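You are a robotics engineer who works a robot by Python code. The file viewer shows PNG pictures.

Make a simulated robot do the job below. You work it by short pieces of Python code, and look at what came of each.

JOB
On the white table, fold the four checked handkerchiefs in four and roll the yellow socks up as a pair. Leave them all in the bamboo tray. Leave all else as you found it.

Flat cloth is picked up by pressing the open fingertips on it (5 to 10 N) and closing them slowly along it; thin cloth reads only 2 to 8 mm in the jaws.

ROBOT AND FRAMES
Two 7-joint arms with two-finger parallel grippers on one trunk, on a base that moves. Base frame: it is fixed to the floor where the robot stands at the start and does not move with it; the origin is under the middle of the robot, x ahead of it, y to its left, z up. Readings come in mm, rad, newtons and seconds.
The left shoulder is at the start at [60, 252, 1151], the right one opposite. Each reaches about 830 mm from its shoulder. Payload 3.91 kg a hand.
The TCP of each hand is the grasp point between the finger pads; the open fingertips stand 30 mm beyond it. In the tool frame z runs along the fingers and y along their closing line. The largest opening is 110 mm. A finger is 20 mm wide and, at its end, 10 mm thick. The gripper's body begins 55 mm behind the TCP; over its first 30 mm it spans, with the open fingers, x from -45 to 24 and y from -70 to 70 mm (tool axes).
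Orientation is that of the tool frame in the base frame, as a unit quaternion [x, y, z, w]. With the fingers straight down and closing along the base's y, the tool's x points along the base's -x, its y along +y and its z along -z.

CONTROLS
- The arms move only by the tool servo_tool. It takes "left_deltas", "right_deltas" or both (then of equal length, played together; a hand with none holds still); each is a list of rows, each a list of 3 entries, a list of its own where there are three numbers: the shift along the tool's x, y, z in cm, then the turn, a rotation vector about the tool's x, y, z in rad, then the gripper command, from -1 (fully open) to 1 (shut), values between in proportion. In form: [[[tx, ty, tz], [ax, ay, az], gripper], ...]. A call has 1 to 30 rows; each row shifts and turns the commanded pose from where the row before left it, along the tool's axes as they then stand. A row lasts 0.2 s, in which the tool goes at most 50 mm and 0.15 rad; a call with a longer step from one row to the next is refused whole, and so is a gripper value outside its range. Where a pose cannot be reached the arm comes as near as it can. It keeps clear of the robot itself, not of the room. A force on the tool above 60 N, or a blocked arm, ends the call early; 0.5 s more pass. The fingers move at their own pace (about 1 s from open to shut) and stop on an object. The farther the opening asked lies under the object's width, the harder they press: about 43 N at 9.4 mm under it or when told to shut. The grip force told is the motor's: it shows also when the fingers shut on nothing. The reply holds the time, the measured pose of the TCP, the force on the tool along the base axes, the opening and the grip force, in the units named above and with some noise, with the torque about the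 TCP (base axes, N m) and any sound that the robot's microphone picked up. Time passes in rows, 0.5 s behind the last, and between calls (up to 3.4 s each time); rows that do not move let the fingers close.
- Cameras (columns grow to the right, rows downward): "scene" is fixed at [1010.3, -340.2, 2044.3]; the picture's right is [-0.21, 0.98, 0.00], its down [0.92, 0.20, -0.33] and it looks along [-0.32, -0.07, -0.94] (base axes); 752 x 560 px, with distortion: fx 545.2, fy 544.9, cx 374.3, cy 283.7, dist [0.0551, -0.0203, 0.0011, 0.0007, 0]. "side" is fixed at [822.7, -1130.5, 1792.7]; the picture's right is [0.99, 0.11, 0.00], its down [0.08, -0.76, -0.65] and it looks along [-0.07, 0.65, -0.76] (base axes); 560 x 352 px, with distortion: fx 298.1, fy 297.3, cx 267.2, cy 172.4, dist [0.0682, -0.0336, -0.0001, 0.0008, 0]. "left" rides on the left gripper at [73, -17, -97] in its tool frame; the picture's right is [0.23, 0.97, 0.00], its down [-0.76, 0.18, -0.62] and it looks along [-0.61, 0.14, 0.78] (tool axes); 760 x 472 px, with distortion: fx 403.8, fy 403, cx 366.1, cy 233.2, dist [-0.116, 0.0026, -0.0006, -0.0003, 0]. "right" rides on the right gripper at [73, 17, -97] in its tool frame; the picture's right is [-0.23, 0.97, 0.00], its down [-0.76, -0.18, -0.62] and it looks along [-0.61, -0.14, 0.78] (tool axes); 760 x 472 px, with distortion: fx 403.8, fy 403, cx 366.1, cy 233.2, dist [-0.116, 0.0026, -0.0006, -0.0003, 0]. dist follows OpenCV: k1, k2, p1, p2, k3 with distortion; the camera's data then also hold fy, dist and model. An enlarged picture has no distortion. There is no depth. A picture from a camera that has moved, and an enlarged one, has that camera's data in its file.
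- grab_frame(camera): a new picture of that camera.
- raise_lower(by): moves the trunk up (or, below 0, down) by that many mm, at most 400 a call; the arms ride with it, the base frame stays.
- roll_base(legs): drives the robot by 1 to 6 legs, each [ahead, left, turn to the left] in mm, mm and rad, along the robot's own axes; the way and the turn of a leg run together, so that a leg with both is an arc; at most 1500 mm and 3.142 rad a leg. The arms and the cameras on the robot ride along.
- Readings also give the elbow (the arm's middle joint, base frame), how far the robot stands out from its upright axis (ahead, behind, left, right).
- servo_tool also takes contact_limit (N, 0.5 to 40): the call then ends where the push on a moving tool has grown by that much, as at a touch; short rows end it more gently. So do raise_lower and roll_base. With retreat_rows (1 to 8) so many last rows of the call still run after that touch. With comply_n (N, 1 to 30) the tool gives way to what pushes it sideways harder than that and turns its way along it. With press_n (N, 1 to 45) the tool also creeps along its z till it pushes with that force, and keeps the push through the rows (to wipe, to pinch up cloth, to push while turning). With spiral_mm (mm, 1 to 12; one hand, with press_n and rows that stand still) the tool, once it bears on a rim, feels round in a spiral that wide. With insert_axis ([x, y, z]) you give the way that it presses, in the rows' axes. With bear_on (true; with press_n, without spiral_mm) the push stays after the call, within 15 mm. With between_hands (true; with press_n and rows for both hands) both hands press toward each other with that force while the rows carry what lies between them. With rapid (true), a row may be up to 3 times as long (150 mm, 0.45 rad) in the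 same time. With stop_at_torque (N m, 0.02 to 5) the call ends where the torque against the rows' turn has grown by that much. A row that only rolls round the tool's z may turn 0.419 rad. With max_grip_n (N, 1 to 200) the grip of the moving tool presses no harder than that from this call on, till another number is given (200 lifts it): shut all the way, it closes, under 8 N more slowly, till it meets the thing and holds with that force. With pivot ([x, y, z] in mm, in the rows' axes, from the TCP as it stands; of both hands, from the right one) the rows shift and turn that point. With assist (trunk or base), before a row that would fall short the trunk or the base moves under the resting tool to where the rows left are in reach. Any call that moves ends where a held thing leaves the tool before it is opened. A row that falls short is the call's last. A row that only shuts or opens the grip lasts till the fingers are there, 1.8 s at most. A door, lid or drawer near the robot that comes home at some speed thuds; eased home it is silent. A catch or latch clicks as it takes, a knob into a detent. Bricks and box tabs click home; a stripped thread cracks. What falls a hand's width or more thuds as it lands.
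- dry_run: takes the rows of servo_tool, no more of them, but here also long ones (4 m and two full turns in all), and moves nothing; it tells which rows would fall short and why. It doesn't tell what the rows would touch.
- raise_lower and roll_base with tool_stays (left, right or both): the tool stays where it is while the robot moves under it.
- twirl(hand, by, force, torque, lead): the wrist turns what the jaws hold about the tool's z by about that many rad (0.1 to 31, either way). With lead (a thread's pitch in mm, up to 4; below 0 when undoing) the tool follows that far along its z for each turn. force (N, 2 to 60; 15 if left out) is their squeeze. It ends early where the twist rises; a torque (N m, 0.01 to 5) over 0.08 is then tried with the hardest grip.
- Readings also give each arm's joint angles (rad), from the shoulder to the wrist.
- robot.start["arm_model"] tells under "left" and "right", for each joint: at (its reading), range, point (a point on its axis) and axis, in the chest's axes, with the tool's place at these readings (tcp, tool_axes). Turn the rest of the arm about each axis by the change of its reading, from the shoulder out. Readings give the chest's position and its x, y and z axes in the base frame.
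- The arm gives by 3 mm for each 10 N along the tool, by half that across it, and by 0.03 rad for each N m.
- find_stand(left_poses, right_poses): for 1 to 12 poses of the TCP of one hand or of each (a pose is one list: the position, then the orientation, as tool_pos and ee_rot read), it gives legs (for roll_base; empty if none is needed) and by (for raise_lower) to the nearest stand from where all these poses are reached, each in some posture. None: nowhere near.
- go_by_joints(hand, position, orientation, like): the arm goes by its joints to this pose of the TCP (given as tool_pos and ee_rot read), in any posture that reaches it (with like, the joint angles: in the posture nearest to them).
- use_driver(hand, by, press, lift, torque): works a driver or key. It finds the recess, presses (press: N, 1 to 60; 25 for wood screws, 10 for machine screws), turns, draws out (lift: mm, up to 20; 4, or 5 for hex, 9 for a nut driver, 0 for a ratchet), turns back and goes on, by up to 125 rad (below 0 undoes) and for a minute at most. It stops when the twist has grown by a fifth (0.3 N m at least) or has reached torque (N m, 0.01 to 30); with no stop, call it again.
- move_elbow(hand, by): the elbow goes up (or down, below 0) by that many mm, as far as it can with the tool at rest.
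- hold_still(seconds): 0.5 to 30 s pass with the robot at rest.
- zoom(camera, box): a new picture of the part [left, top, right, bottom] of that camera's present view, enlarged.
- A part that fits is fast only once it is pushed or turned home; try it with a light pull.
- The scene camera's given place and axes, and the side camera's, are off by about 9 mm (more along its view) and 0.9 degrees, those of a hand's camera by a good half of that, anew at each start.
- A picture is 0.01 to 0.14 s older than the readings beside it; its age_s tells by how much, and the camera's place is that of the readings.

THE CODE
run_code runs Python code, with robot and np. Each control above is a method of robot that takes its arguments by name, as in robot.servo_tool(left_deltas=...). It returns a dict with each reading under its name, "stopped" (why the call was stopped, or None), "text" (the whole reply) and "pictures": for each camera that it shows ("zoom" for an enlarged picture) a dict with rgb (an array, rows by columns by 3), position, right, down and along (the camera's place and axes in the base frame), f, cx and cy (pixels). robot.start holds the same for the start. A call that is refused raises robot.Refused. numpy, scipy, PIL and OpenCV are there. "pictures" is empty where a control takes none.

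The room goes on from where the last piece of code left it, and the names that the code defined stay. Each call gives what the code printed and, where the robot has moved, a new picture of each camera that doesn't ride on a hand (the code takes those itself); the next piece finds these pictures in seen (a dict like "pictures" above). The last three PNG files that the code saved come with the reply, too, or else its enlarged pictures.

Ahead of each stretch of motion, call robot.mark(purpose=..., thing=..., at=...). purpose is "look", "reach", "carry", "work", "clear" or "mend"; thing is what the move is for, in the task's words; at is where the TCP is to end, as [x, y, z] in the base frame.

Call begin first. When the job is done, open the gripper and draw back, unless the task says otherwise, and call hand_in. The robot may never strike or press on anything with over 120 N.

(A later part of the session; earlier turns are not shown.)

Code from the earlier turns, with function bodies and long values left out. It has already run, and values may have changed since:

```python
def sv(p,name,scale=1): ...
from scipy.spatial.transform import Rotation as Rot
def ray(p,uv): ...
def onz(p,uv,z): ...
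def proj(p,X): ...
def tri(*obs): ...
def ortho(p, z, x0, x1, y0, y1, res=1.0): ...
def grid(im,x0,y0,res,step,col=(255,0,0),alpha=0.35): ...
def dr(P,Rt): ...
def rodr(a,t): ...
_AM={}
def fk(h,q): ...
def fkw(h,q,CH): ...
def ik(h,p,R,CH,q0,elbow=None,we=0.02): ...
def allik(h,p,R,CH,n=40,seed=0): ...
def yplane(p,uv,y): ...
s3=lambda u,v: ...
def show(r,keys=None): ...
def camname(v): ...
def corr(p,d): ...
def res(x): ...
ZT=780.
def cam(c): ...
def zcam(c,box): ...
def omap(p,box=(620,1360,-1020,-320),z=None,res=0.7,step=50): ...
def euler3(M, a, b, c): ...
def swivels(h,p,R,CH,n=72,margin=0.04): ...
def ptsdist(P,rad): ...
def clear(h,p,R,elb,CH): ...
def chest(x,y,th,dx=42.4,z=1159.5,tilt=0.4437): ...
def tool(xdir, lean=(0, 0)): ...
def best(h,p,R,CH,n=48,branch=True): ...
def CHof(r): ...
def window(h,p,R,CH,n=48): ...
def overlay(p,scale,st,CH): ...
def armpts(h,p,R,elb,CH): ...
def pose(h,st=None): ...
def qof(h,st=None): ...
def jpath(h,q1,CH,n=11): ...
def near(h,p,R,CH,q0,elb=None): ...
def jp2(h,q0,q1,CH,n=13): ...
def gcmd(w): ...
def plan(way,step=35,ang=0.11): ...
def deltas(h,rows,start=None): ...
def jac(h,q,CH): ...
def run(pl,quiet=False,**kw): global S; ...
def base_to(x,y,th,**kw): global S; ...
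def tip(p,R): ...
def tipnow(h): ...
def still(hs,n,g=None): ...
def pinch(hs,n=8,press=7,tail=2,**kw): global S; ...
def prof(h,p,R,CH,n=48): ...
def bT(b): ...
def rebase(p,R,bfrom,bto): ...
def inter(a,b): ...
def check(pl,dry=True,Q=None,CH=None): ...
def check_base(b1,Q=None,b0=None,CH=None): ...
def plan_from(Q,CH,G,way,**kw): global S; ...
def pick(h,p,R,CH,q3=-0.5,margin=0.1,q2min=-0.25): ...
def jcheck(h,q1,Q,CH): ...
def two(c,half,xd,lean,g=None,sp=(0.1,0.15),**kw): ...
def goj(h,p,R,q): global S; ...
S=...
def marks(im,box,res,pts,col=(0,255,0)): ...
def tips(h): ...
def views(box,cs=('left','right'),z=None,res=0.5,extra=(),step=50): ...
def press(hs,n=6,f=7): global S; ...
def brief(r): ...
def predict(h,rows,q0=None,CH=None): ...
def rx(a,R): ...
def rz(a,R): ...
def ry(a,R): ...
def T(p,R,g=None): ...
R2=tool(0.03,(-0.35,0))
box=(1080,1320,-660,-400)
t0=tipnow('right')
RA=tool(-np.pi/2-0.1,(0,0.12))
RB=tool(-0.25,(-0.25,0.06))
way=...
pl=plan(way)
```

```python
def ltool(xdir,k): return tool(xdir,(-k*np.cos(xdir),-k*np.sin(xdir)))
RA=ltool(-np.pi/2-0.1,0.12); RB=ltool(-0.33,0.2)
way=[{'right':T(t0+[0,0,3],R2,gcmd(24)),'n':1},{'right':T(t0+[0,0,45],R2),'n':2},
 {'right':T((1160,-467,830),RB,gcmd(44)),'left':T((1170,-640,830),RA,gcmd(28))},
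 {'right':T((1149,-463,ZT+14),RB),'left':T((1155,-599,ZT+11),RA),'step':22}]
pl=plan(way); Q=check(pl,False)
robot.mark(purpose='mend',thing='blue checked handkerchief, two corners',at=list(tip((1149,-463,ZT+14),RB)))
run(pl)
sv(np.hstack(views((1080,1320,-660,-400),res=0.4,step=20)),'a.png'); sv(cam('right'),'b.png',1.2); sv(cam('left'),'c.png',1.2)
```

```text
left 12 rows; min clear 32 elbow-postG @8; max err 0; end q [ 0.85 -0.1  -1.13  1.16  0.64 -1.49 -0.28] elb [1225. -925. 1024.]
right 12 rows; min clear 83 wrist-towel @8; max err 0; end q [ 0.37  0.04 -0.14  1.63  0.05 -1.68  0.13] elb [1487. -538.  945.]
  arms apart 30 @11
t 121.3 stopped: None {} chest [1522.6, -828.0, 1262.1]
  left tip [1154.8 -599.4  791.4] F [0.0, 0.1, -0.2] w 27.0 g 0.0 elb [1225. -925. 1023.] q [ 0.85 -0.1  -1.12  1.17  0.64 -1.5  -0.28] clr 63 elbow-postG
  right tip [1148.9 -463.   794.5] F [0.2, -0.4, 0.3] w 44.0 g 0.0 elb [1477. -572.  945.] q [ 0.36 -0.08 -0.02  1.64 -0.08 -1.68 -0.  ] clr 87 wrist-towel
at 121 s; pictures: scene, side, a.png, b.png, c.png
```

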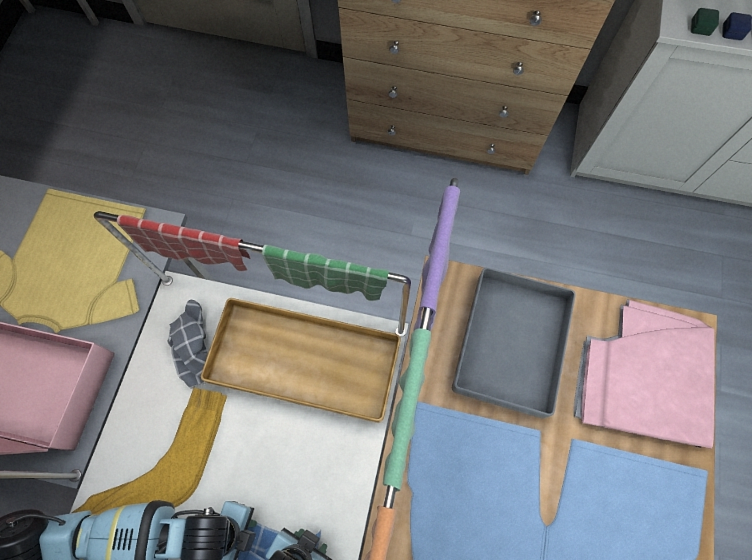

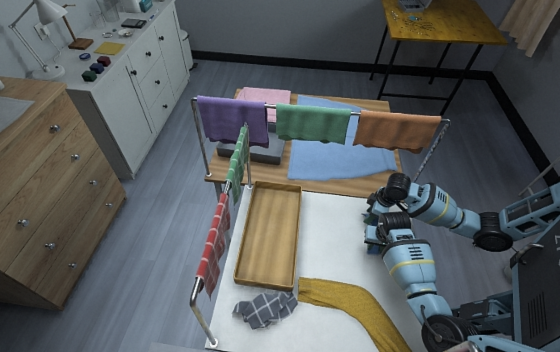

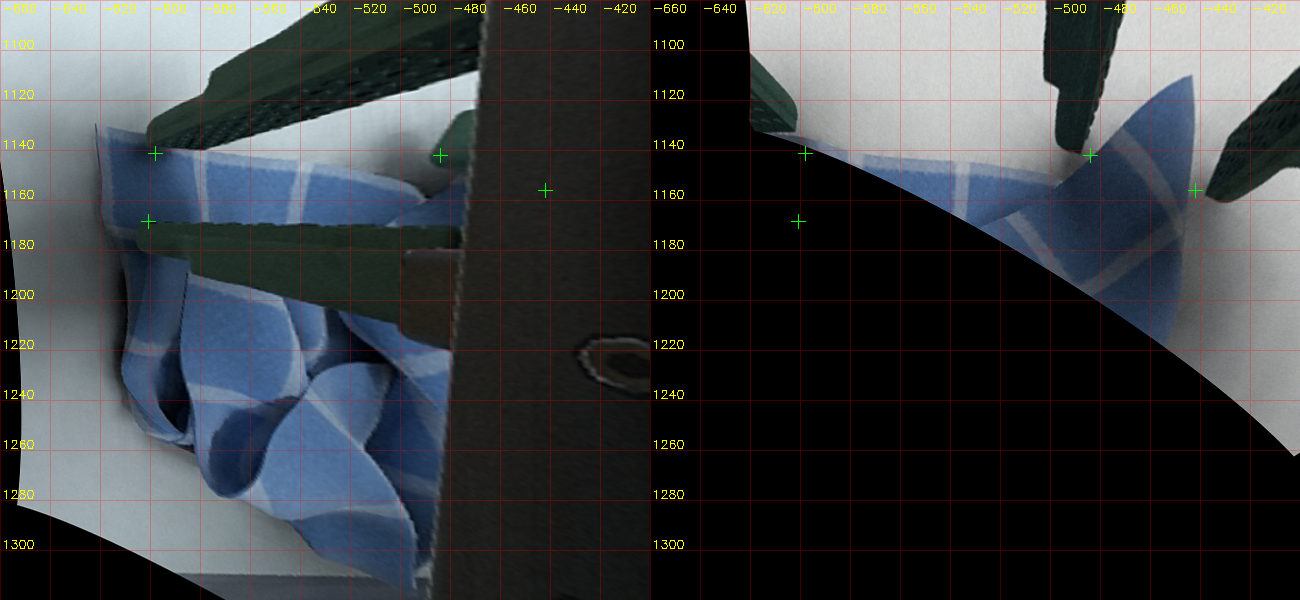

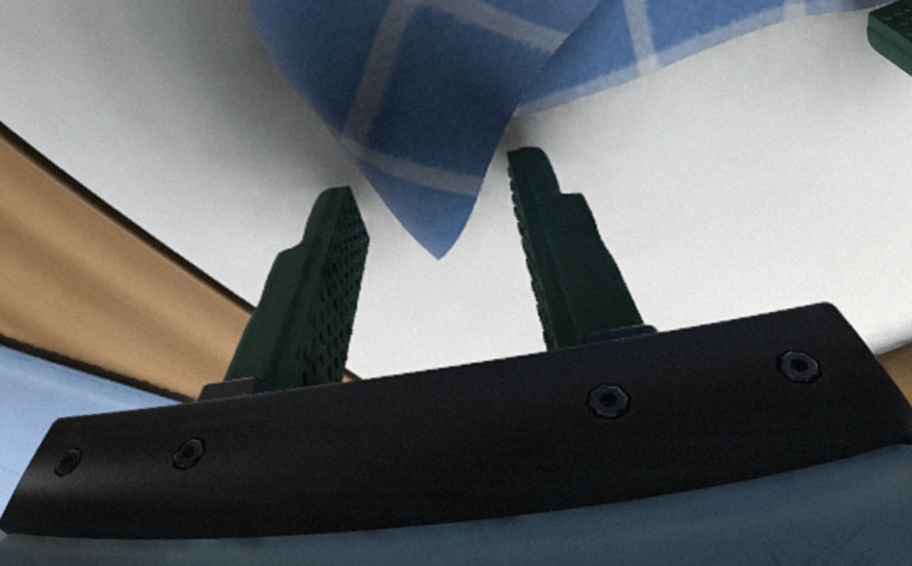

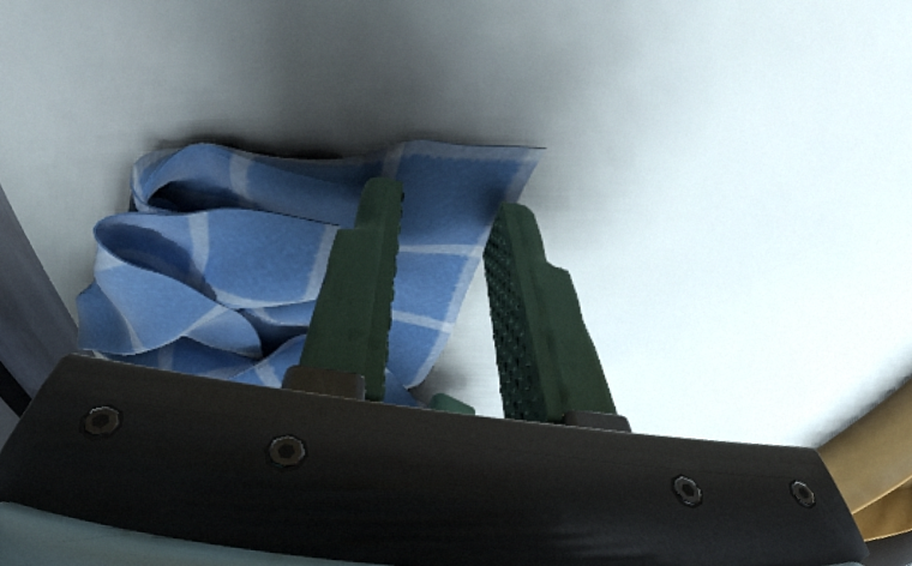

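```python
def press(hs,n=6,f=7,shift={}):
    global S
    D=still(hs,n)
    for h,s in shift.items(): D[h+'_deltas'][0][0]=list(map(float,pose(h)[1].T@np.array(s,float)/10))
    r=robot.servo_tool(**D,press_n=f); S=r; brief(r); return r
press(['left','right'],shift={'left':(3,-1,0),'right':(0,1,0)})
pinch(['left','right'],n=3,tail=1)
sv(cam('right'),'b.png',1.2); sv(cam('left'),'c.png',1.2)
```

```text
t 122.7 stopped: None {'left_mean force': [0.01, -0.1, 2.1], 'right_mean force': [0.29, -0.3, 0.89]} chest [1524.0, -828.9, 1262.3]
  left tip [1157.6 -598.9  779.9] F [-0.3, -1.1, 8.6] w 27.0 g 0.1 elb [1230. -923. 1021.] q [ 0.83 -0.11 -1.13  1.13  0.62 -1.46 -0.29] clr 68 elbow-postG
  right tip [1147.3 -462.2  782.3] F [2.2, -1.6, 7.7] w 44.0 g 0.1 elb [1478. -572.  945.] q [ 0.36 -0.07 -0.02  1.59 -0.07 -1.63 -0.  ] clr 91 wrist-towel
t 129.1 stopped: None {'left_mean force': [0.21, -0.23, 6.91], 'right_mean force': [2.59, 1.21, 6.63]} chest [1523.4, -828.3, 1262.0]
  left tip [1158.4 -597.7  780. ] F [0.3, 0.3, 7.3] w 1.9 g 21.4 elb [1230. -924. 1019.] q [ 0.83 -0.11 -1.13  1.15  0.62 -1.46 -0.29] clr 67 elbow-postG
  right tip [1147.6 -460.5  782.1] F [2.6, 2.0, 6.3] w 1.9 g 42.9 elb [1477. -571.  945.] q [ 0.37 -0.07 -0.02  1.59 -0.08 -1.64  0.01] clr 90 wrist-towel
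at 129 s; pictures: scene, side, b.png, c.png
```

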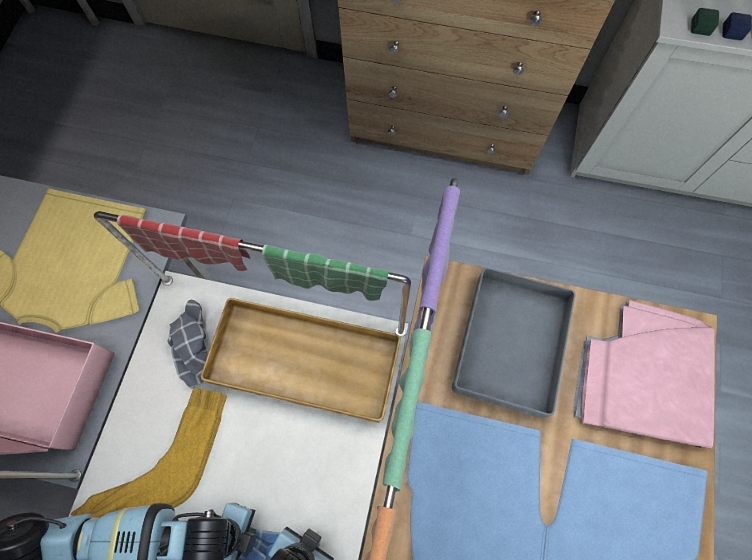

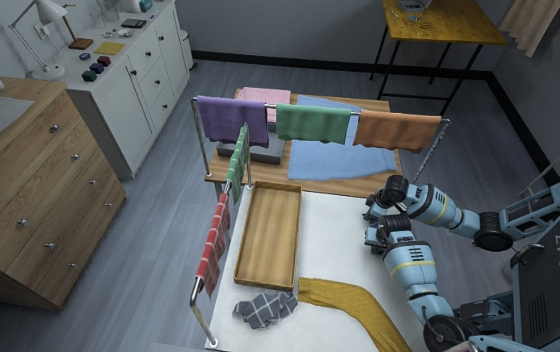

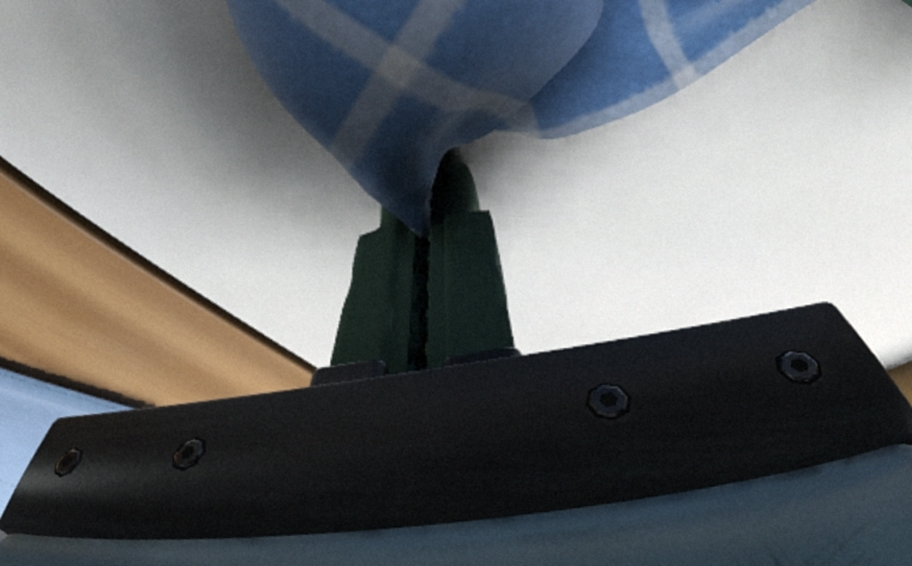

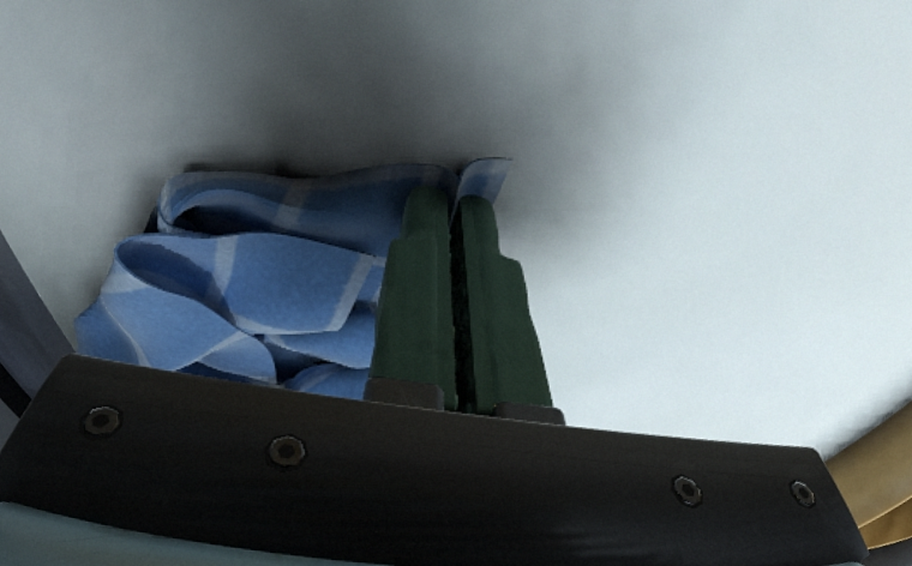

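```python
def AB(x,yc,z,sp,lean,lA=None,**kw):
    Rl=tool(-np.pi/2-0.05,(-(lean if lA is None else lA),0.08)); Rr=tool(-0.5,(-lean,0.12))
    return dict(left=T((x,yc-sp/2,ZT+z),Rl),right=T((x,yc+sp/2,ZT+z),Rr),**kw)
tl,tr=tipnow('left'),tipnow('right')
for yc,xf in [(-565,1045),(-555,1060),(-560,1075)]:
    lift=[{'left':T(tl+[0,-3,30],RA),'right':T(tr+[0,0,30],RB),'step':20},AB(1165,-545,100,165,0.35,step=25),AB(1185,-560,190,190,0.55,step=25),AB(xf+140,yc,265,196,0.7,step=25)]
    lay=[AB(xf+120,yc,232,196,0.65,step=20),AB(xf+60,yc,175,196,0.5,step=20),AB(xf,yc,120,196,0.35,step=20)]
    back=[AB(xf+30,yc,105,196,0.4,step=20),AB(xf+90,yc,60,196,0.45,step=20),AB(xf+125,yc,14,196,0.5,step=20)]
    check(plan(lift+lay+back),False)
```

```text
left 34 rows; min clear -41 elbow-postG @24; max err 0; end q [ 1.26 -0.01 -2.    1.6   0.6  -1.45  0.64] elb [1151. -932. 1108.]
right 34 rows; min clear 47 hand-towel @9; max err 0; end q [ 0.1   0.1  -0.14  1.89  0.07 -1.31  0.32] elb [1579. -550.  927.]
  arms apart 31 @0
left 34 rows; min clear -31 elbow-postG @24; max err 0; end q [ 1.27 -0.06 -2.03  1.58  0.63 -1.45  0.68] elb [1157. -916. 1111.]
right 34 rows; min clear 40 hand-towel @16; max err 6; end q [ 0.06  0.11 -0.1   1.92  0.09 -1.31  0.3 ] elb [1592. -548.  927.]
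  arms apart 31 @0
left 35 rows; min clear -31 elbow-postG @25; max err 0; end q [ 1.29 -0.08 -2.07  1.62  0.65 -1.46  0.74] elb [1158. -909. 1116.]
right 35 rows; min clear 39 hand-towel @13; max err 17; end q [ 0.05  0.29 -0.24  1.97  0.15 -1.28  0.5 ] elb [1615. -498.  938.]
  arms apart 31 @0
at 129 s; pictures: none, as the robot has not moved
```

```python
def sim_elbow(h,q,dz,CH):
    p,R,P=fkw(h,q,CH); rg=_AM[h][5]; q=q.copy(); z1=P[3][2]+dz
    for it in range(200):
        J,_,_,P=jac(h,q,CH); n=np.linalg.svd(J)[2][-1]
        d=fkw(h,q+1e-3*n,CH)[2][3][2]-P[3][2]
        if abs(P[3][2]-z1)<2 or abs(d)<0.01: break
        qn=q+0.015*n*np.sign(d)*np.sign(z1-P[3][2])
        if (qn<rg[:,0]+.05).any() or (qn>rg[:,1]-.05).any() or qn[1]+.38*qn[0]<0.137: break
        q=qn
        J,pp,RR,_=jac(h,q,CH); q=q+np.linalg.pinv(J)@np.r_[p-pp,200*Rot.from_matrix(R@RR.T).as_rotvec()]
    return q
yc,xf=-570,1050
for ltop in [0.7,0.85]:
  lift=[{'left':T(tl+[0,-3,30],RA),'right':T(tr+[0,0,30],RB),'step':20},AB(1165,-545,100,165,0.45,step=25),AB(1170,-560,190,190,ltop-.1,step=25),AB(1170,yc,265,196,ltop,step=25)]
  print('ltop',ltop); Q=check(plan(lift),False)
  for ST in [(1508.3,-824.2,2.798),(1520,-780,np.pi-.2),(1530,-750,np.pi-.1)]:
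    print(ST); CH2=check_base(ST,Q)
    lay=[AB(xf+120,yc,232,196,ltop-.05,step=20),AB(xf+60,yc,175,196,ltop-.1,step=20),AB(xf,yc,120,196,0.6,step=20)]
    back=[AB(xf+30,yc,105,196,0.55,step=20),AB(xf+90,yc,60,196,0.55,step=20),AB(xf+125,yc,14,196,0.55,step=20)]
    check(plan_from(Q,CH2,None,lay+back),False,Q,CH2)
```

```text
ltop 0.7
left 14 rows; min clear 2 elbow-postG @10; max err 0; end q [ 1.65 -0.02 -1.73  2.03  0.85 -1.95  0.69] elb [1120. -914. 1241.]
right 14 rows; min clear 48 hand-towel @10; max err 0; end q [ 0.36  0.02 -0.04  2.41  0.13 -1.86  0.29] elb [1490. -542.  943.]
  arms apart 31 @0
(1508.3, -824.2, 2.798)
base move left min 19 elbow-postG end 20 [1191. -670. 1066.]
base move right min 59 hand-towel end 59 [1191. -475. 1066.]
left 21 rows; min clear -32 elbow-postG @11; max err 0; end q [ 1.24 -0.02 -2.02  1.62  0.54 -1.5   0.68] elb [1155. -930. 1102.]
right 21 rows; min clear 55 hand-towel @3; max err 0; end q [ 0.05  0.12 -0.15  1.92  0.08 -1.23  0.34] elb [1597. -549.  927.]
  arms apart 82 @13
(1520, -780, 2.941592653589793)
base move left min 14 elbow-postG end 14 [1184. -673. 1066.]
base move right min 56 hand-towel end 56 [1156. -480. 1066.]
left 22 rows; min clear -30 elbow-postG @10; max err 0; end q [ 1.25  0.   -2.05  1.68  0.49 -1.45  0.6 ] elb [1182. -942. 1105.]
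right 22 rows; min clear 55 hand-towel @4; max err 2; end q [-0.05  0.16 -0.18  2.02 -0.03 -1.24  0.54] elb [1601. -491.  930.]
  arms apart 82 @1
(1530, -750, 3.041592653589793)
base move left min 14 elbow-postG end 22 [1185. -677. 1066.]
base move right min 56 hand-towel end 59 [1138. -488. 1066.]
left 23 rows; min clear -10 elbow-postG @8; max err 0; end q [ 1.26  0.02 -2.06  1.69  0.47 -1.39  0.53] elb [1207. -950. 1108.]
right 23 rows; min clear 55 hand-towel @5; max err 15; end q [-0.1   0.17 -0.2   2.06 -0.1  -1.25  0.68] elb [1598. -450.  932.]
  arms apart 81 @1
ltop 0.85
left 14 rows; min clear 14 elbow-postG @9; max err 0; end q [ 1.82 -0.18 -1.97  2.02  0.87 -1.95  0.93] elb [1146. -870. 1290.]
right 14 rows; min clear 49 hand-towel @11; max err 3; end q [ 0.16  0.09 -0.03  2.46  0.2  -1.47  0.33] elb [1559. -541.  930.]
  arms apart 31 @0
(1508.3, -824.2, 2.798)
base move left min 64 elbow-railG end 65 [1195. -670. 1061.]
base move right min 56 hand-towel end 56 [1193. -475. 1059.]
left 21 rows; min clear -9 elbow-postG @11; max err 0; end q [ 1.39 -0.11 -2.19  1.62  0.69 -1.4   0.84] elb [1150. -899. 1145.]
right 21 rows; min clear 53 hand-towel @1; max err 0; end q [ 0.05  0.12 -0.15  1.92  0.08 -1.23  0.34] elb [1597. -549.  927.]
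  arms apart 82 @13
(1520, -780, 2.941592653589793)
base move left min 63 elbow-railG end 64 [1188. -672. 1061.]
base move right min 53 hand-towel end 53 [1158. -479. 1059.]
left 22 rows; min clear -9 elbow-postG @12; max err 0; end q [ 1.42 -0.1  -2.23  1.68  0.64 -1.33  0.78] elb [1172. -907. 1152.]
right 22 rows; min clear 50 hand-towel @1; max err 18; end q [-0.05  0.16 -0.18  2.02 -0.03 -1.24  0.54] elb [1601. -491.  930.]
  arms apart 82 @1
(1530, -750, 3.041592653589793)
base move left min 63 elbow-railG end 69 [1189. -676. 1061.]
base move right min 53 hand-towel end 55 [1140. -487. 1059.]
left 23 rows; min clear 8 elbow-postG @13; max err 0; end q [ 1.44 -0.09 -2.26  1.69  0.6  -1.28  0.73] elb [1194. -914. 1158.]
right 23 rows; min clear 51 hand-towel @1; max err 32; end q [-0.1   0.17 -0.2   2.06 -0.1  -1.25  0.68] elb [1598. -450.  932.]
  arms apart 81 @1
at 129 s; pictures: none, as the robot has not moved
```

```python
def AB(x,yc,z,sp,lean,ll,**kw):
    Rl=tool(-np.pi/2-0.05,(-ll[0],ll[1])); Rr=tool(-0.5,(-lean,0.1))
    return dict(left=T((x,yc-sp/2,ZT+z),Rl),right=T((x,yc+sp/2,ZT+z),Rr),**kw)
for yc,xf in [(-570,1050),(-560,1040)]:
  for ll in [(0.5,0.5),(0.4,0.65),(0.55,0.65)]:
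    ll=np.array(ll)
    lift=[{'left':T(tl+[0,-3,30],RA),'right':T(tr+[0,0,30],RB),'step':20},AB(1160,-545,100,165,0.35,ll*.6,step=25),AB(1165,-555,190,190,.55,ll*.9,step=25),AB(xf+125,yc,265,196,.65,ll,step=25)]
    lay=[AB(xf+110,yc,232,196,.6,ll,step=20),AB(xf+55,yc,175,196,.5,ll*.85,step=20),AB(xf,yc,120,196,0.4,ll*.7,step=20)]
    back=[AB(xf+30,yc,105,196,0.4,(.4,.35),step=20),AB(xf+90,yc,60,196,0.4,(.45,.25),step=20),AB(xf+125,yc,14,196,0.4,(.5,.15),step=20)]
    print(yc,xf,ll); check(plan(lift+lay+back),False)
```

```text
-570 1050 [0.5 0.5]
left 33 rows; min clear -9 fore-postG @23; max err 0; end q [ 0.68  0.12 -1.38  1.68  0.02 -1.59  0.09] elb [ 1247. -1007.   978.]
right 33 rows; min clear 40 hand-towel @9; max err 0; end q [ 0.16  0.1  -0.16  1.86  0.07 -1.46  0.34] elb [1561. -544.  929.]
  arms apart 31 @0
-570 1050 [0.4  0.65]
left 33 rows; min clear -17 fore-postG @23; max err 0; end q [ 0.67  0.11 -1.37  1.68  0.01 -1.59  0.09] elb [ 1249. -1007.   977.]
right 33 rows; min clear 40 hand-towel @9; max err 0; end q [ 0.16  0.1  -0.16  1.86  0.07 -1.46  0.34] elb [1561. -544.  929.]
  arms apart 31 @0
-570 1050 [0.55 0.65]
left 34 rows; min clear -16 fore-postG @24; max err 0; end q [ 0.71  0.12 -1.41  1.68  0.05 -1.59  0.13] elb [ 1239. -1006.   984.]
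right 34 rows; min clear 40 hand-towel @10; max err 0; end q [ 0.16  0.1  -0.16  1.86  0.07 -1.46  0.34] elb [1561. -544.  929.]
  arms apart 31 @0
-560 1040 [0.5 0.5]
left 32 rows; min clear -11 fore-postG @22; max err 0; end q [ 0.7   0.09 -1.37  1.63  0.04 -1.57  0.08] elb [1244. -998.  982.]
right 32 rows; min clear 40 hand-towel @9; max err 0; end q [ 0.19  0.07 -0.11  1.82  0.06 -1.45  0.29] elb [1548. -549.  930.]
  arms apart 31 @0
-560 1040 [0.4  0.65]
left 32 rows; min clear -15 fore-postG @22; max err 0; end q [ 0.69  0.09 -1.36  1.63  0.03 -1.57  0.08] elb [1246. -998.  981.]
right 32 rows; min clear 40 hand-towel @9; max err 0; end q [ 0.19  0.07 -0.11  1.82  0.06 -1.45  0.29] elb [1548. -549.  930.]
  arms apart 31 @0
-560 1040 [0.55 0.65]
left 33 rows; min clear -15 fore-postG @23; max err 0; end q [ 0.73  0.1  -1.4   1.63  0.07 -1.57  0.12] elb [1236. -997.  987.]
right 33 rows; min clear 40 hand-towel @10; max err 0; end q [ 0.19  0.07 -0.11  1.82  0.06 -1.45  0.29] elb [1548. -549.  930.]
  arms apart 31 @0
at 129 s; pictures: none, as the robot has not moved
```

```python
def score(pl,Q,CH):
    out={};Qn=dict(Q)
    for h in pl:
        o=predict(h,pl[h],Q[h],CH); out[h]=(round(min(k[2][0] for k in o)),round(max(k[3] for k in o))); Qn[h]=o[-1][0]
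    return out,Qn
yc,xf=-575,1050; ll=np.array((0.5,0.5))
lift=[{'left':T(tl+[0,-3,30],RA),'right':T(tr+[0,0,30],RB),'step':20},AB(1160,-545,100,165,0.35,ll*.6,step=25),AB(1170,-555,190,190,.55,ll*.9,step=25),AB(1185,-565,265,196,.65,ll,step=25)]
lay=[AB(xf+125,yc,262,196,.65,ll,step=25),AB(xf+110,yc,232,196,.6,ll,step=20),AB(xf+55,yc,175,196,.5,ll*.85,step=20),AB(xf,yc,120,196,0.4,ll*.7,step=20)]
back=[AB(xf+30,yc,105,196,0.4,(.4,.35),step=20),AB(xf+90,yc,60,196,0.4,(.45,.25),step=20),AB(xf+125,yc,14,196,0.4,(.5,.15),step=20)]
Q=check(plan(lift),False); b0=S['robot x, y, heading']
for x in [1510,1550]:
  for y in [-780,-740]:
    for th in [0.1,0.22,0.34]:
        ST=(x,y,np.pi-th); CH2=rebase(*CHof(S),b0,ST)
        print(x,y,th,score(plan_from(Q,CH2,None,lay+back),Q,CH2)[0])
```

```text
left 14 rows; min clear 1 elbow-postG @13; max err 0; end q [ 0.88  0.16 -1.15  2.3   0.21 -1.87  0.1 ] elb [ 1188. -1004.  1026.]
right 14 rows; min clear 40 hand-towel @9; max err 0; end q [ 0.4   0.14 -0.06  2.42  0.24 -1.95  0.41] elb [1493. -503.  950.]
  arms apart 31 @0
1510 -780 0.1 {'left': (29, 0), 'right': (-62, 34)}
1510 -780 0.22 {'left': (11, 0), 'right': (12, 15)}
1510 -780 0.34 {'left': (-5, 0), 'right': (26, 0)}
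1510 -740 0.1 {'left': (33, 0), 'right': (-71, 35)}
1510 -740 0.22 {'left': (14, 2), 'right': (-35, 16)}
1510 -740 0.34 {'left': (-34, 20), 'right': (-9, 0)}
1550 -780 0.1 {'left': (50, 0), 'right': (29, 8)}
1550 -780 0.22 {'left': (33, 0), 'right': (51, 0)}
1550 -780 0.34 {'left': (16, 0), 'right': (25, 0)}
1550 -740 0.1 {'left': (54, 0), 'right': (-13, 9)}
1550 -740 0.22 {'left': (38, 0), 'right': (21, 0)}
1550 -740 0.34 {'left': (19, 2), 'right': (-12, 0)}
at 129 s; pictures: none, as the robot has not moved
```

```python
ST=(1550,-780,np.pi-.22)
robot.mark(purpose='mend',thing='blue checked handkerchief, spread it again',at=[1195,-477,1065])
pl=plan(lift[:2]); check(pl,False); run(pl,quiet=True)
check_base(ST); base_to(*ST)
pl=plan([AB(1170,-565,190,190,.55,ll*.9,step=25),AB(xf+125,yc,265,196,.65,ll,step=25)]); Q=check(pl,False)
if min(v[0] for v in score(pl,{h:qof(h) for h in pl},CHof(S))[0].values())>12: run(pl)
sv(zcam('side',[320,140,470,290]),'a.png',2); sv(cam('right'),'b.png',1.2); sv(cam('left'),'c.png',1.2)
```

```text
left 6 rows; min clear 27 elbow-postG @5; max err 0; end q [ 0.79  0.1  -1.18  1.77  0.36 -1.6  -0.  ] elb [1214. -993. 1005.]
right 6 rows; min clear 68 hand-towel @5; max err 0; end q [ 0.32  0.02 -0.09  1.96  0.02 -1.79  0.26] elb [1501. -550.  939.]
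  arms apart 31 @0
base move left min 29 elbow-postG end 94 [1189. -636.  905.]
base move right min 66 hand-towel end 66 [1170. -467.  905.]
base [1551.1, -782.2, 2.918]
t 133.7 stopped: None {} chest [1564.6, -781.8, 1262.3]
  left tip [1179.3 -627.8  876.6] F [-0.4, 0.1, -0.2] w 1.9 g 21.3 elb [1280. -983. 1003.] q [ 0.78  0.1  -1.18  1.76  0.36 -1.6  -0.01] clr 94 elbow-postG
  right tip [1159.5 -465.4  876.3] F [0.3, -0.3, 0.1] w 1.9 g 43.4 elb [1506. -534.  939.] q [ 0.31 -0.07 -0.03  1.96 -0.04 -1.78  0.16] clr 65 hand-towel
left 7 rows; min clear 63 elbow-postG @6; max err 0; end q [ 0.89  0.29 -1.05  2.28  0.38 -1.69 -0.04] elb [ 1243. -1040.  1035.]
right 7 rows; min clear 50 hand-towel @3; max err 1; end q [ 0.39 -0.05 -0.09  2.4  -0.04 -1.96  0.34] elb [1480. -525.  948.]
  arms apart 88 @0
t 135.6 stopped: None {} chest [1563.8, -782.0, 1261.9]
  left tip [1175.1 -672.7 1046.3] F [0.0, 2.9, -0.4] w 1.9 g 21.3 elb [ 1244. -1038.  1033.] q [ 0.89  0.28 -1.04  2.29  0.38 -1.7  -0.05] clr 62 elbow-postG
  right tip [1175.  -478.2 1046.2] F [-0.1, -3.1, -0.1] w 1.9 g 42.7 elb [1475. -543.  949.] q [ 0.4  -0.11 -0.07  2.41 -0.09 -1.97  0.28] clr 63 hand-towel
at 137 s; pictures: scene, side, a.png, b.png, c.png
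```

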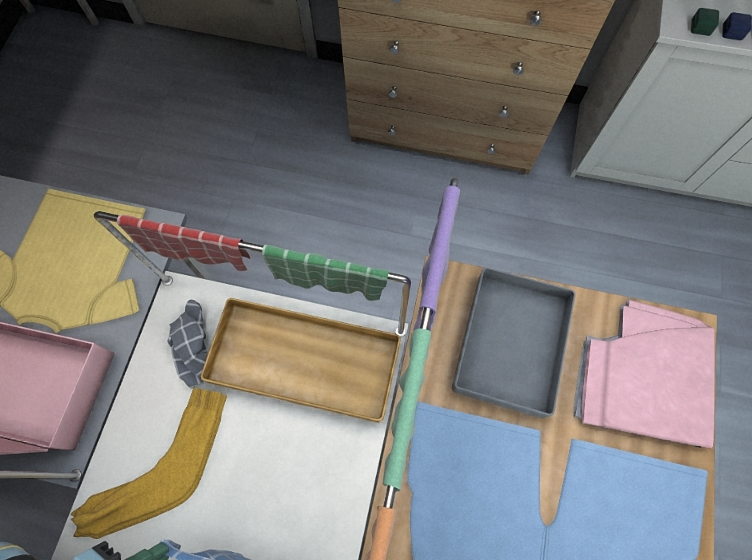

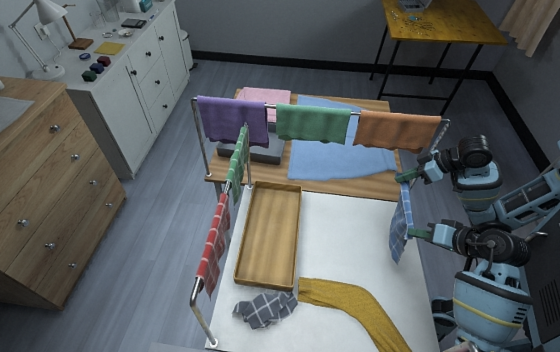

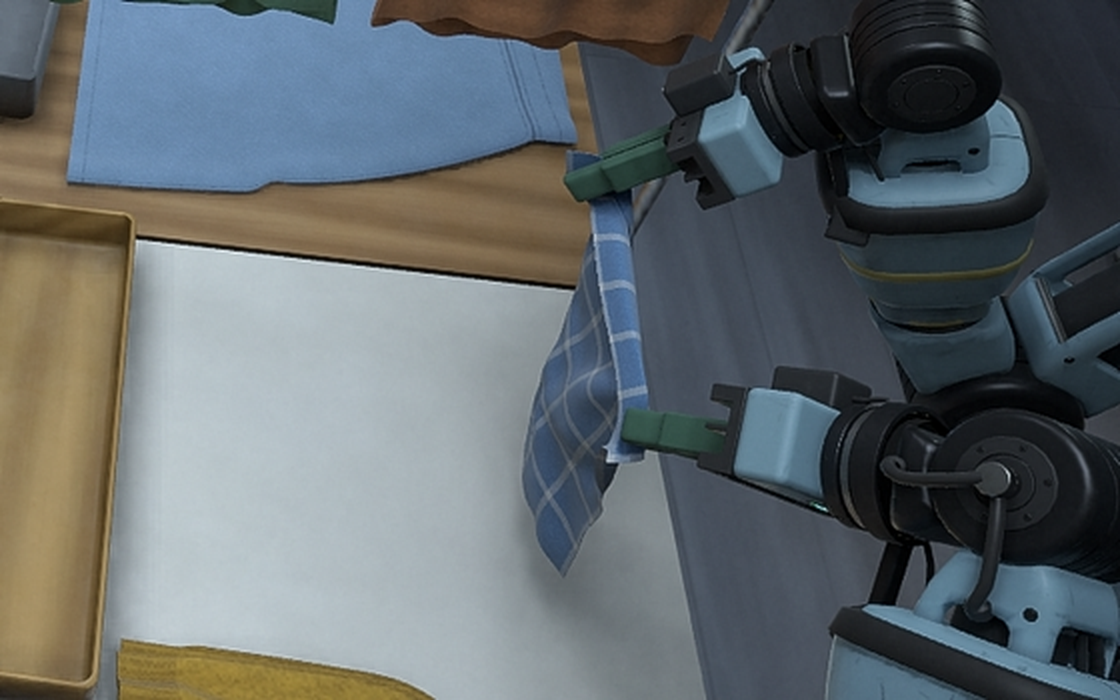

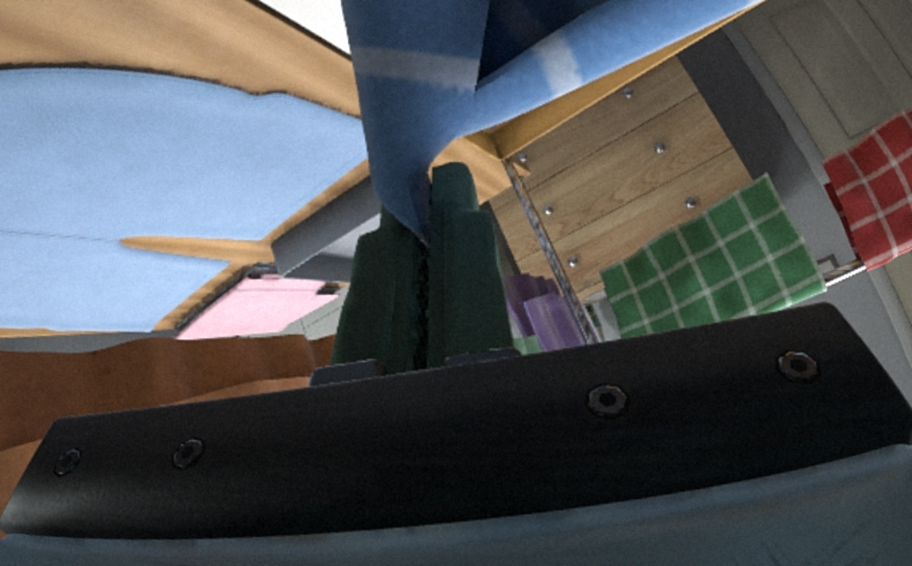

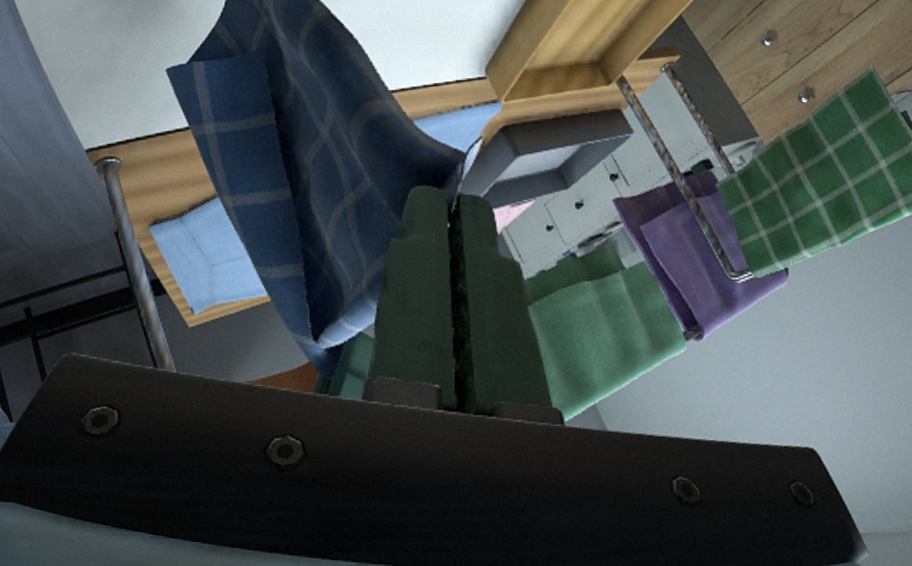

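```python
def AB(x,yc,z,sp,lean,ll,xd=0.6,**kw):
    Rl=tool(-np.pi/2-0.05,(-ll[0],ll[1])); Rr=tool(xd,(-lean,0.1))
    return dict(left=T((x,yc-sp/2,ZT+z),Rl),right=T((x,yc+sp/2,ZT+z),Rr),**kw)
pl=plan([AB(1175,-578,265,189,.65,ll,0.6,ang=0.14)]); check(pl,False); run(pl)
sv(zcam('side',[340,150,450,280]),'a.png',2); sv(cam('right'),'b.png',1.2); sv(cam('left'),'c.png',1.2)
```

```text
left 8 rows; min clear 62 elbow-postG @0; max err 0; end q [ 0.89  0.28 -1.04  2.28  0.37 -1.7  -0.05] elb [ 1244. -1039.  1033.]
right 8 rows; min clear 62 hand-towel @0; max err 2; end q [ 0.39 -0.01 -0.13  2.41 -0.03 -1.96 -0.7 ] elb [1483. -514.  947.]
  arms apart 111 @6
t 139.1 stopped: None {} chest [1564.0, -782.0, 1262.0]
  left tip [1176.3 -670.5 1044.2] F [0.7, 9.1, -0.6] w 1.9 g 20.8 elb [ 1245. -1039.  1032.] q [ 0.88  0.28 -1.05  2.28  0.36 -1.68 -0.05] clr 63 elbow-postG
  right tip [1175.6 -486.8 1045.3] F [-0.6, -9.2, 0.3] w 1.9 g 42.7 elb [1485. -422.  965.] q [ 0.47  0.27 -0.29  2.41  0.2  -1.95 -0.34] clr 77 fore-postW
at 140 s; pictures: scene, side, a.png, b.png, c.png
```

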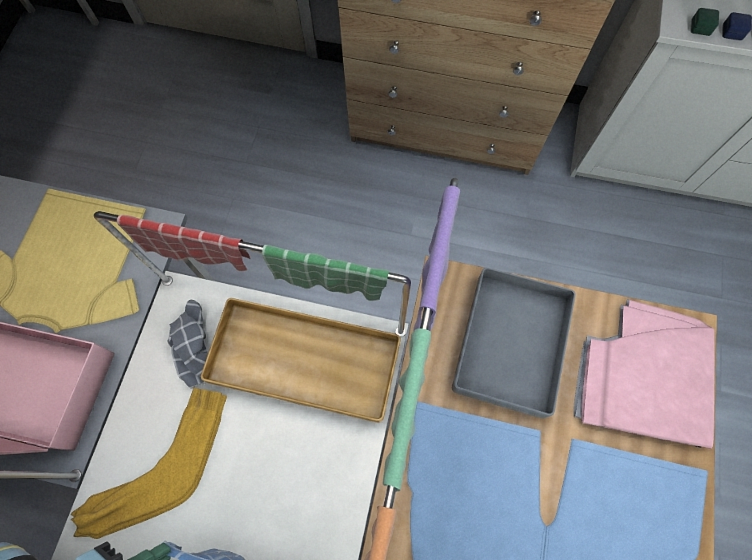

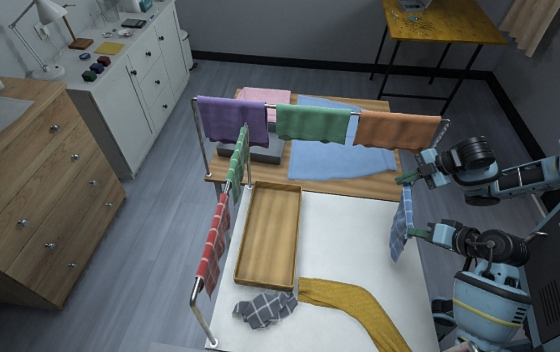

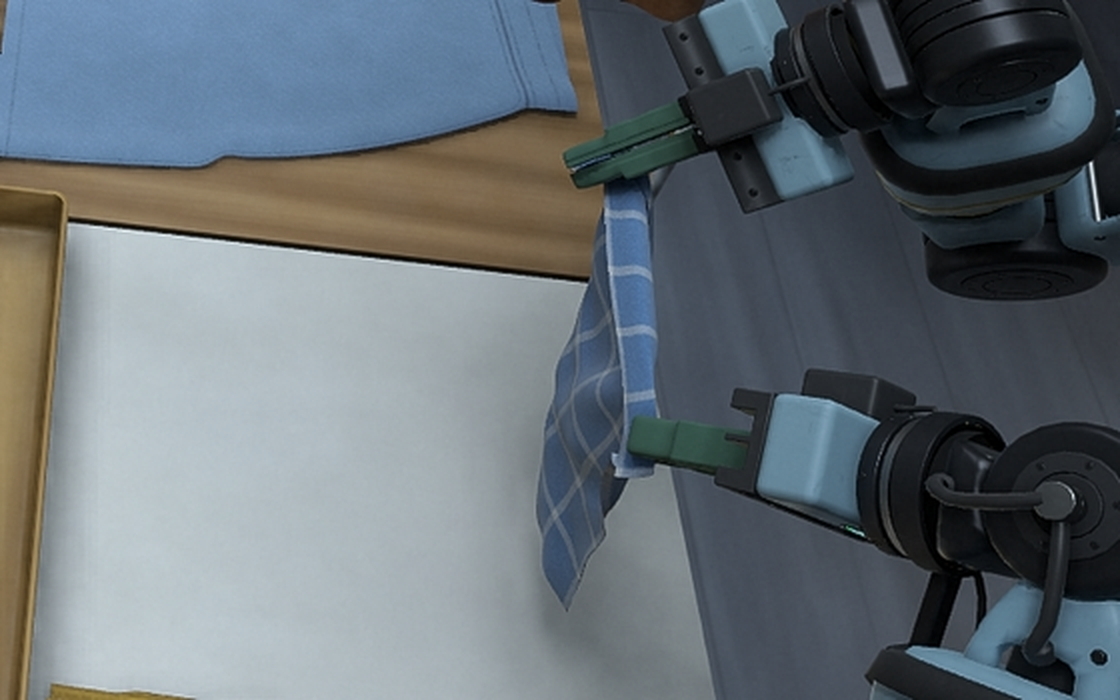

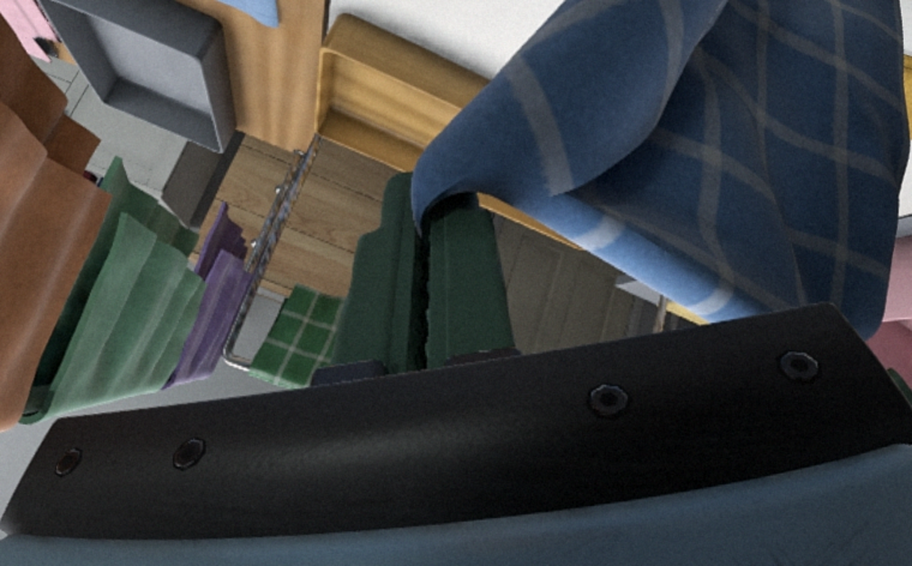

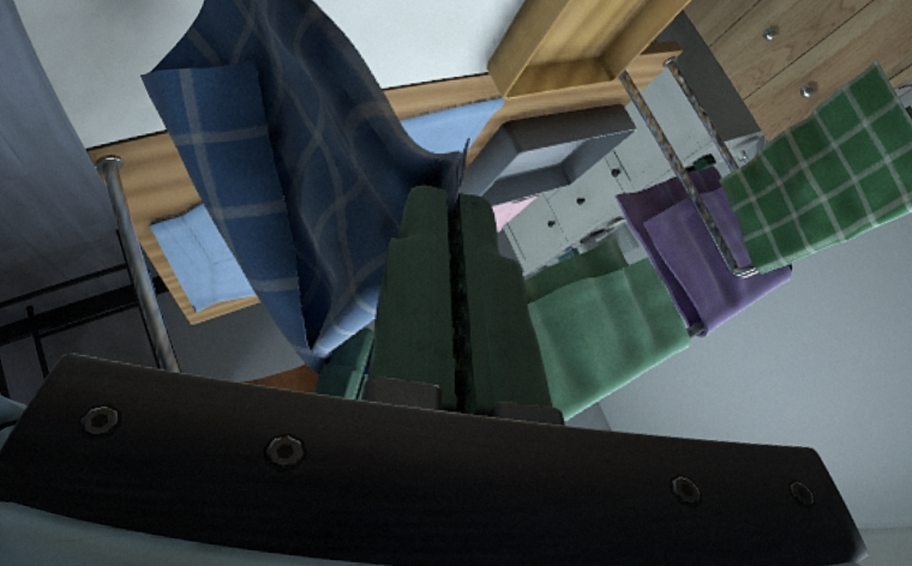

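```python
yc=-580
way=[AB(1215,yc,258,186,.6,ll,-0.4,step=20,ang=0.14),AB(1195,yc,225,189,.58,ll,-0.5,step=20),AB(1135,yc,160,190,.52,ll*.9,-0.5,step=20),AB(1075,yc,95,190,.5,ll*.8,-0.5,step=20),AB(1020,yc,40,190,.5,(.35,.3),-0.5,step=20),AB(980,yc,13,190,.5,(.35,.25),-0.5,step=20)]
pl=plan(way); check(pl)
```

```text
left 27 rows; min clear 38 fore-postG @22; max err 0; end q [ 0.98  0.11 -1.13  1.02  0.61 -1.04 -0.54] elb [1234. -976. 1050.]
right 27 rows; min clear 22 fore-postW @18; max err 9; end q [ 0.82  0.21 -0.76  1.08  0.31 -1.06  0.87] elb [1388. -434. 1020.]
  arms apart 99 @26
dry: every row is in reach
at 140 s; pictures: scene, side
```

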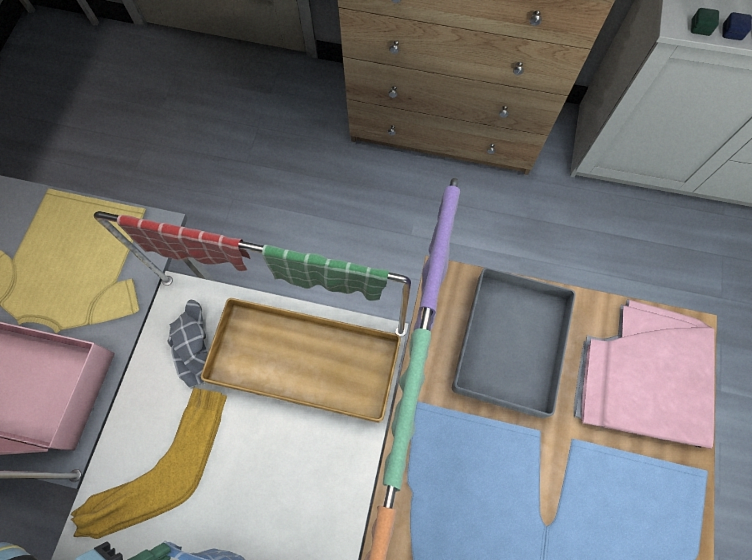

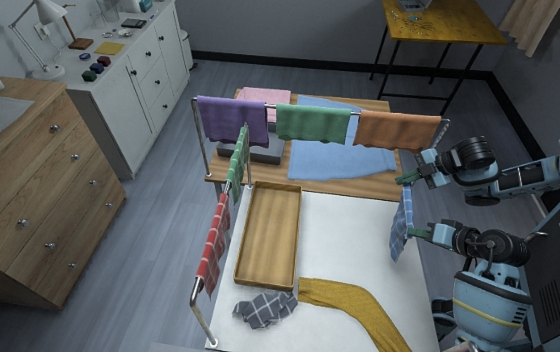

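```python
def safe_run(way,minc=12,**kw):
    pl=plan(way); sc_,_=score(pl,{h:qof(h) for h in ['left','right']},CHof(S)); print('clear/err',sc_)
    if min(v[0] for v in sc_.values())<minc: print('NOT RUN'); check(pl,False); return None
    return run(pl,**kw)
robot.mark(purpose='mend',thing='blue checked handkerchief, lay it flat',at=[995,-485,819])
way[0]=AB(1200,yc,255,186,.6,ll,-0.4,step=20,ang=0.14); way[1]=AB(1185,yc,225,189,.58,ll,-0.5,step=20); way[2]=AB(1130,yc,160,190,.52,ll*.9,-0.5,step=20)
r=safe_run(way[:2])
r=safe_run(way[2:])
sv(zcam('side',[310,180,430,290]),'a.png',2); sv(cam('right'),'b.png',1.2); sv(cam('left'),'c.png',1.2)
```

```text
clear/err {'left': (65, 0), 'right': (62, 0)}
t 142.3 stopped: None {} chest [1564.7, -782.0, 1262.4]
  left tip [1183.9 -677.7 1004.5] F [-0.1, 2.7, -0.3] w 1.9 g 21.0 elb [ 1263. -1059.  1018.] q [ 0.81  0.34 -1.11  2.28  0.28 -1.6  -0.04] clr 87 elbow-postG
  right tip [1184.3 -481.7 1003.9] F [0.1, -2.7, 0.0] w 1.9 g 43.6 elb [1507. -422.  958.] q [ 0.4   0.29 -0.3   2.36  0.18 -1.92  0.74] clr 65 hand-towel
clear/err {'left': (39, 0), 'right': (63, 0)}
t 146.4 stopped: None {} chest [1564.5, -782.1, 1262.2]
  left tip [ 980.5 -677.   792.2] F [-0.1, 0.9, 0.0] w 1.9 g 20.6 elb [1236. -976. 1048.] q [ 0.97  0.11 -1.11  1.02  0.59 -1.05 -0.54] clr 49 fore-postG
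  right tip [ 980.3 -483.6  793.8] F [0.3, -0.9, 0.0] w 1.9 g 42.3 elb [1397. -477. 1000.] q [ 0.72  0.07 -0.43  1.08  0.1  -1.11  0.66] clr 81 fore-towel
at 147 s; pictures: scene, side, a.png, b.png, c.png
```

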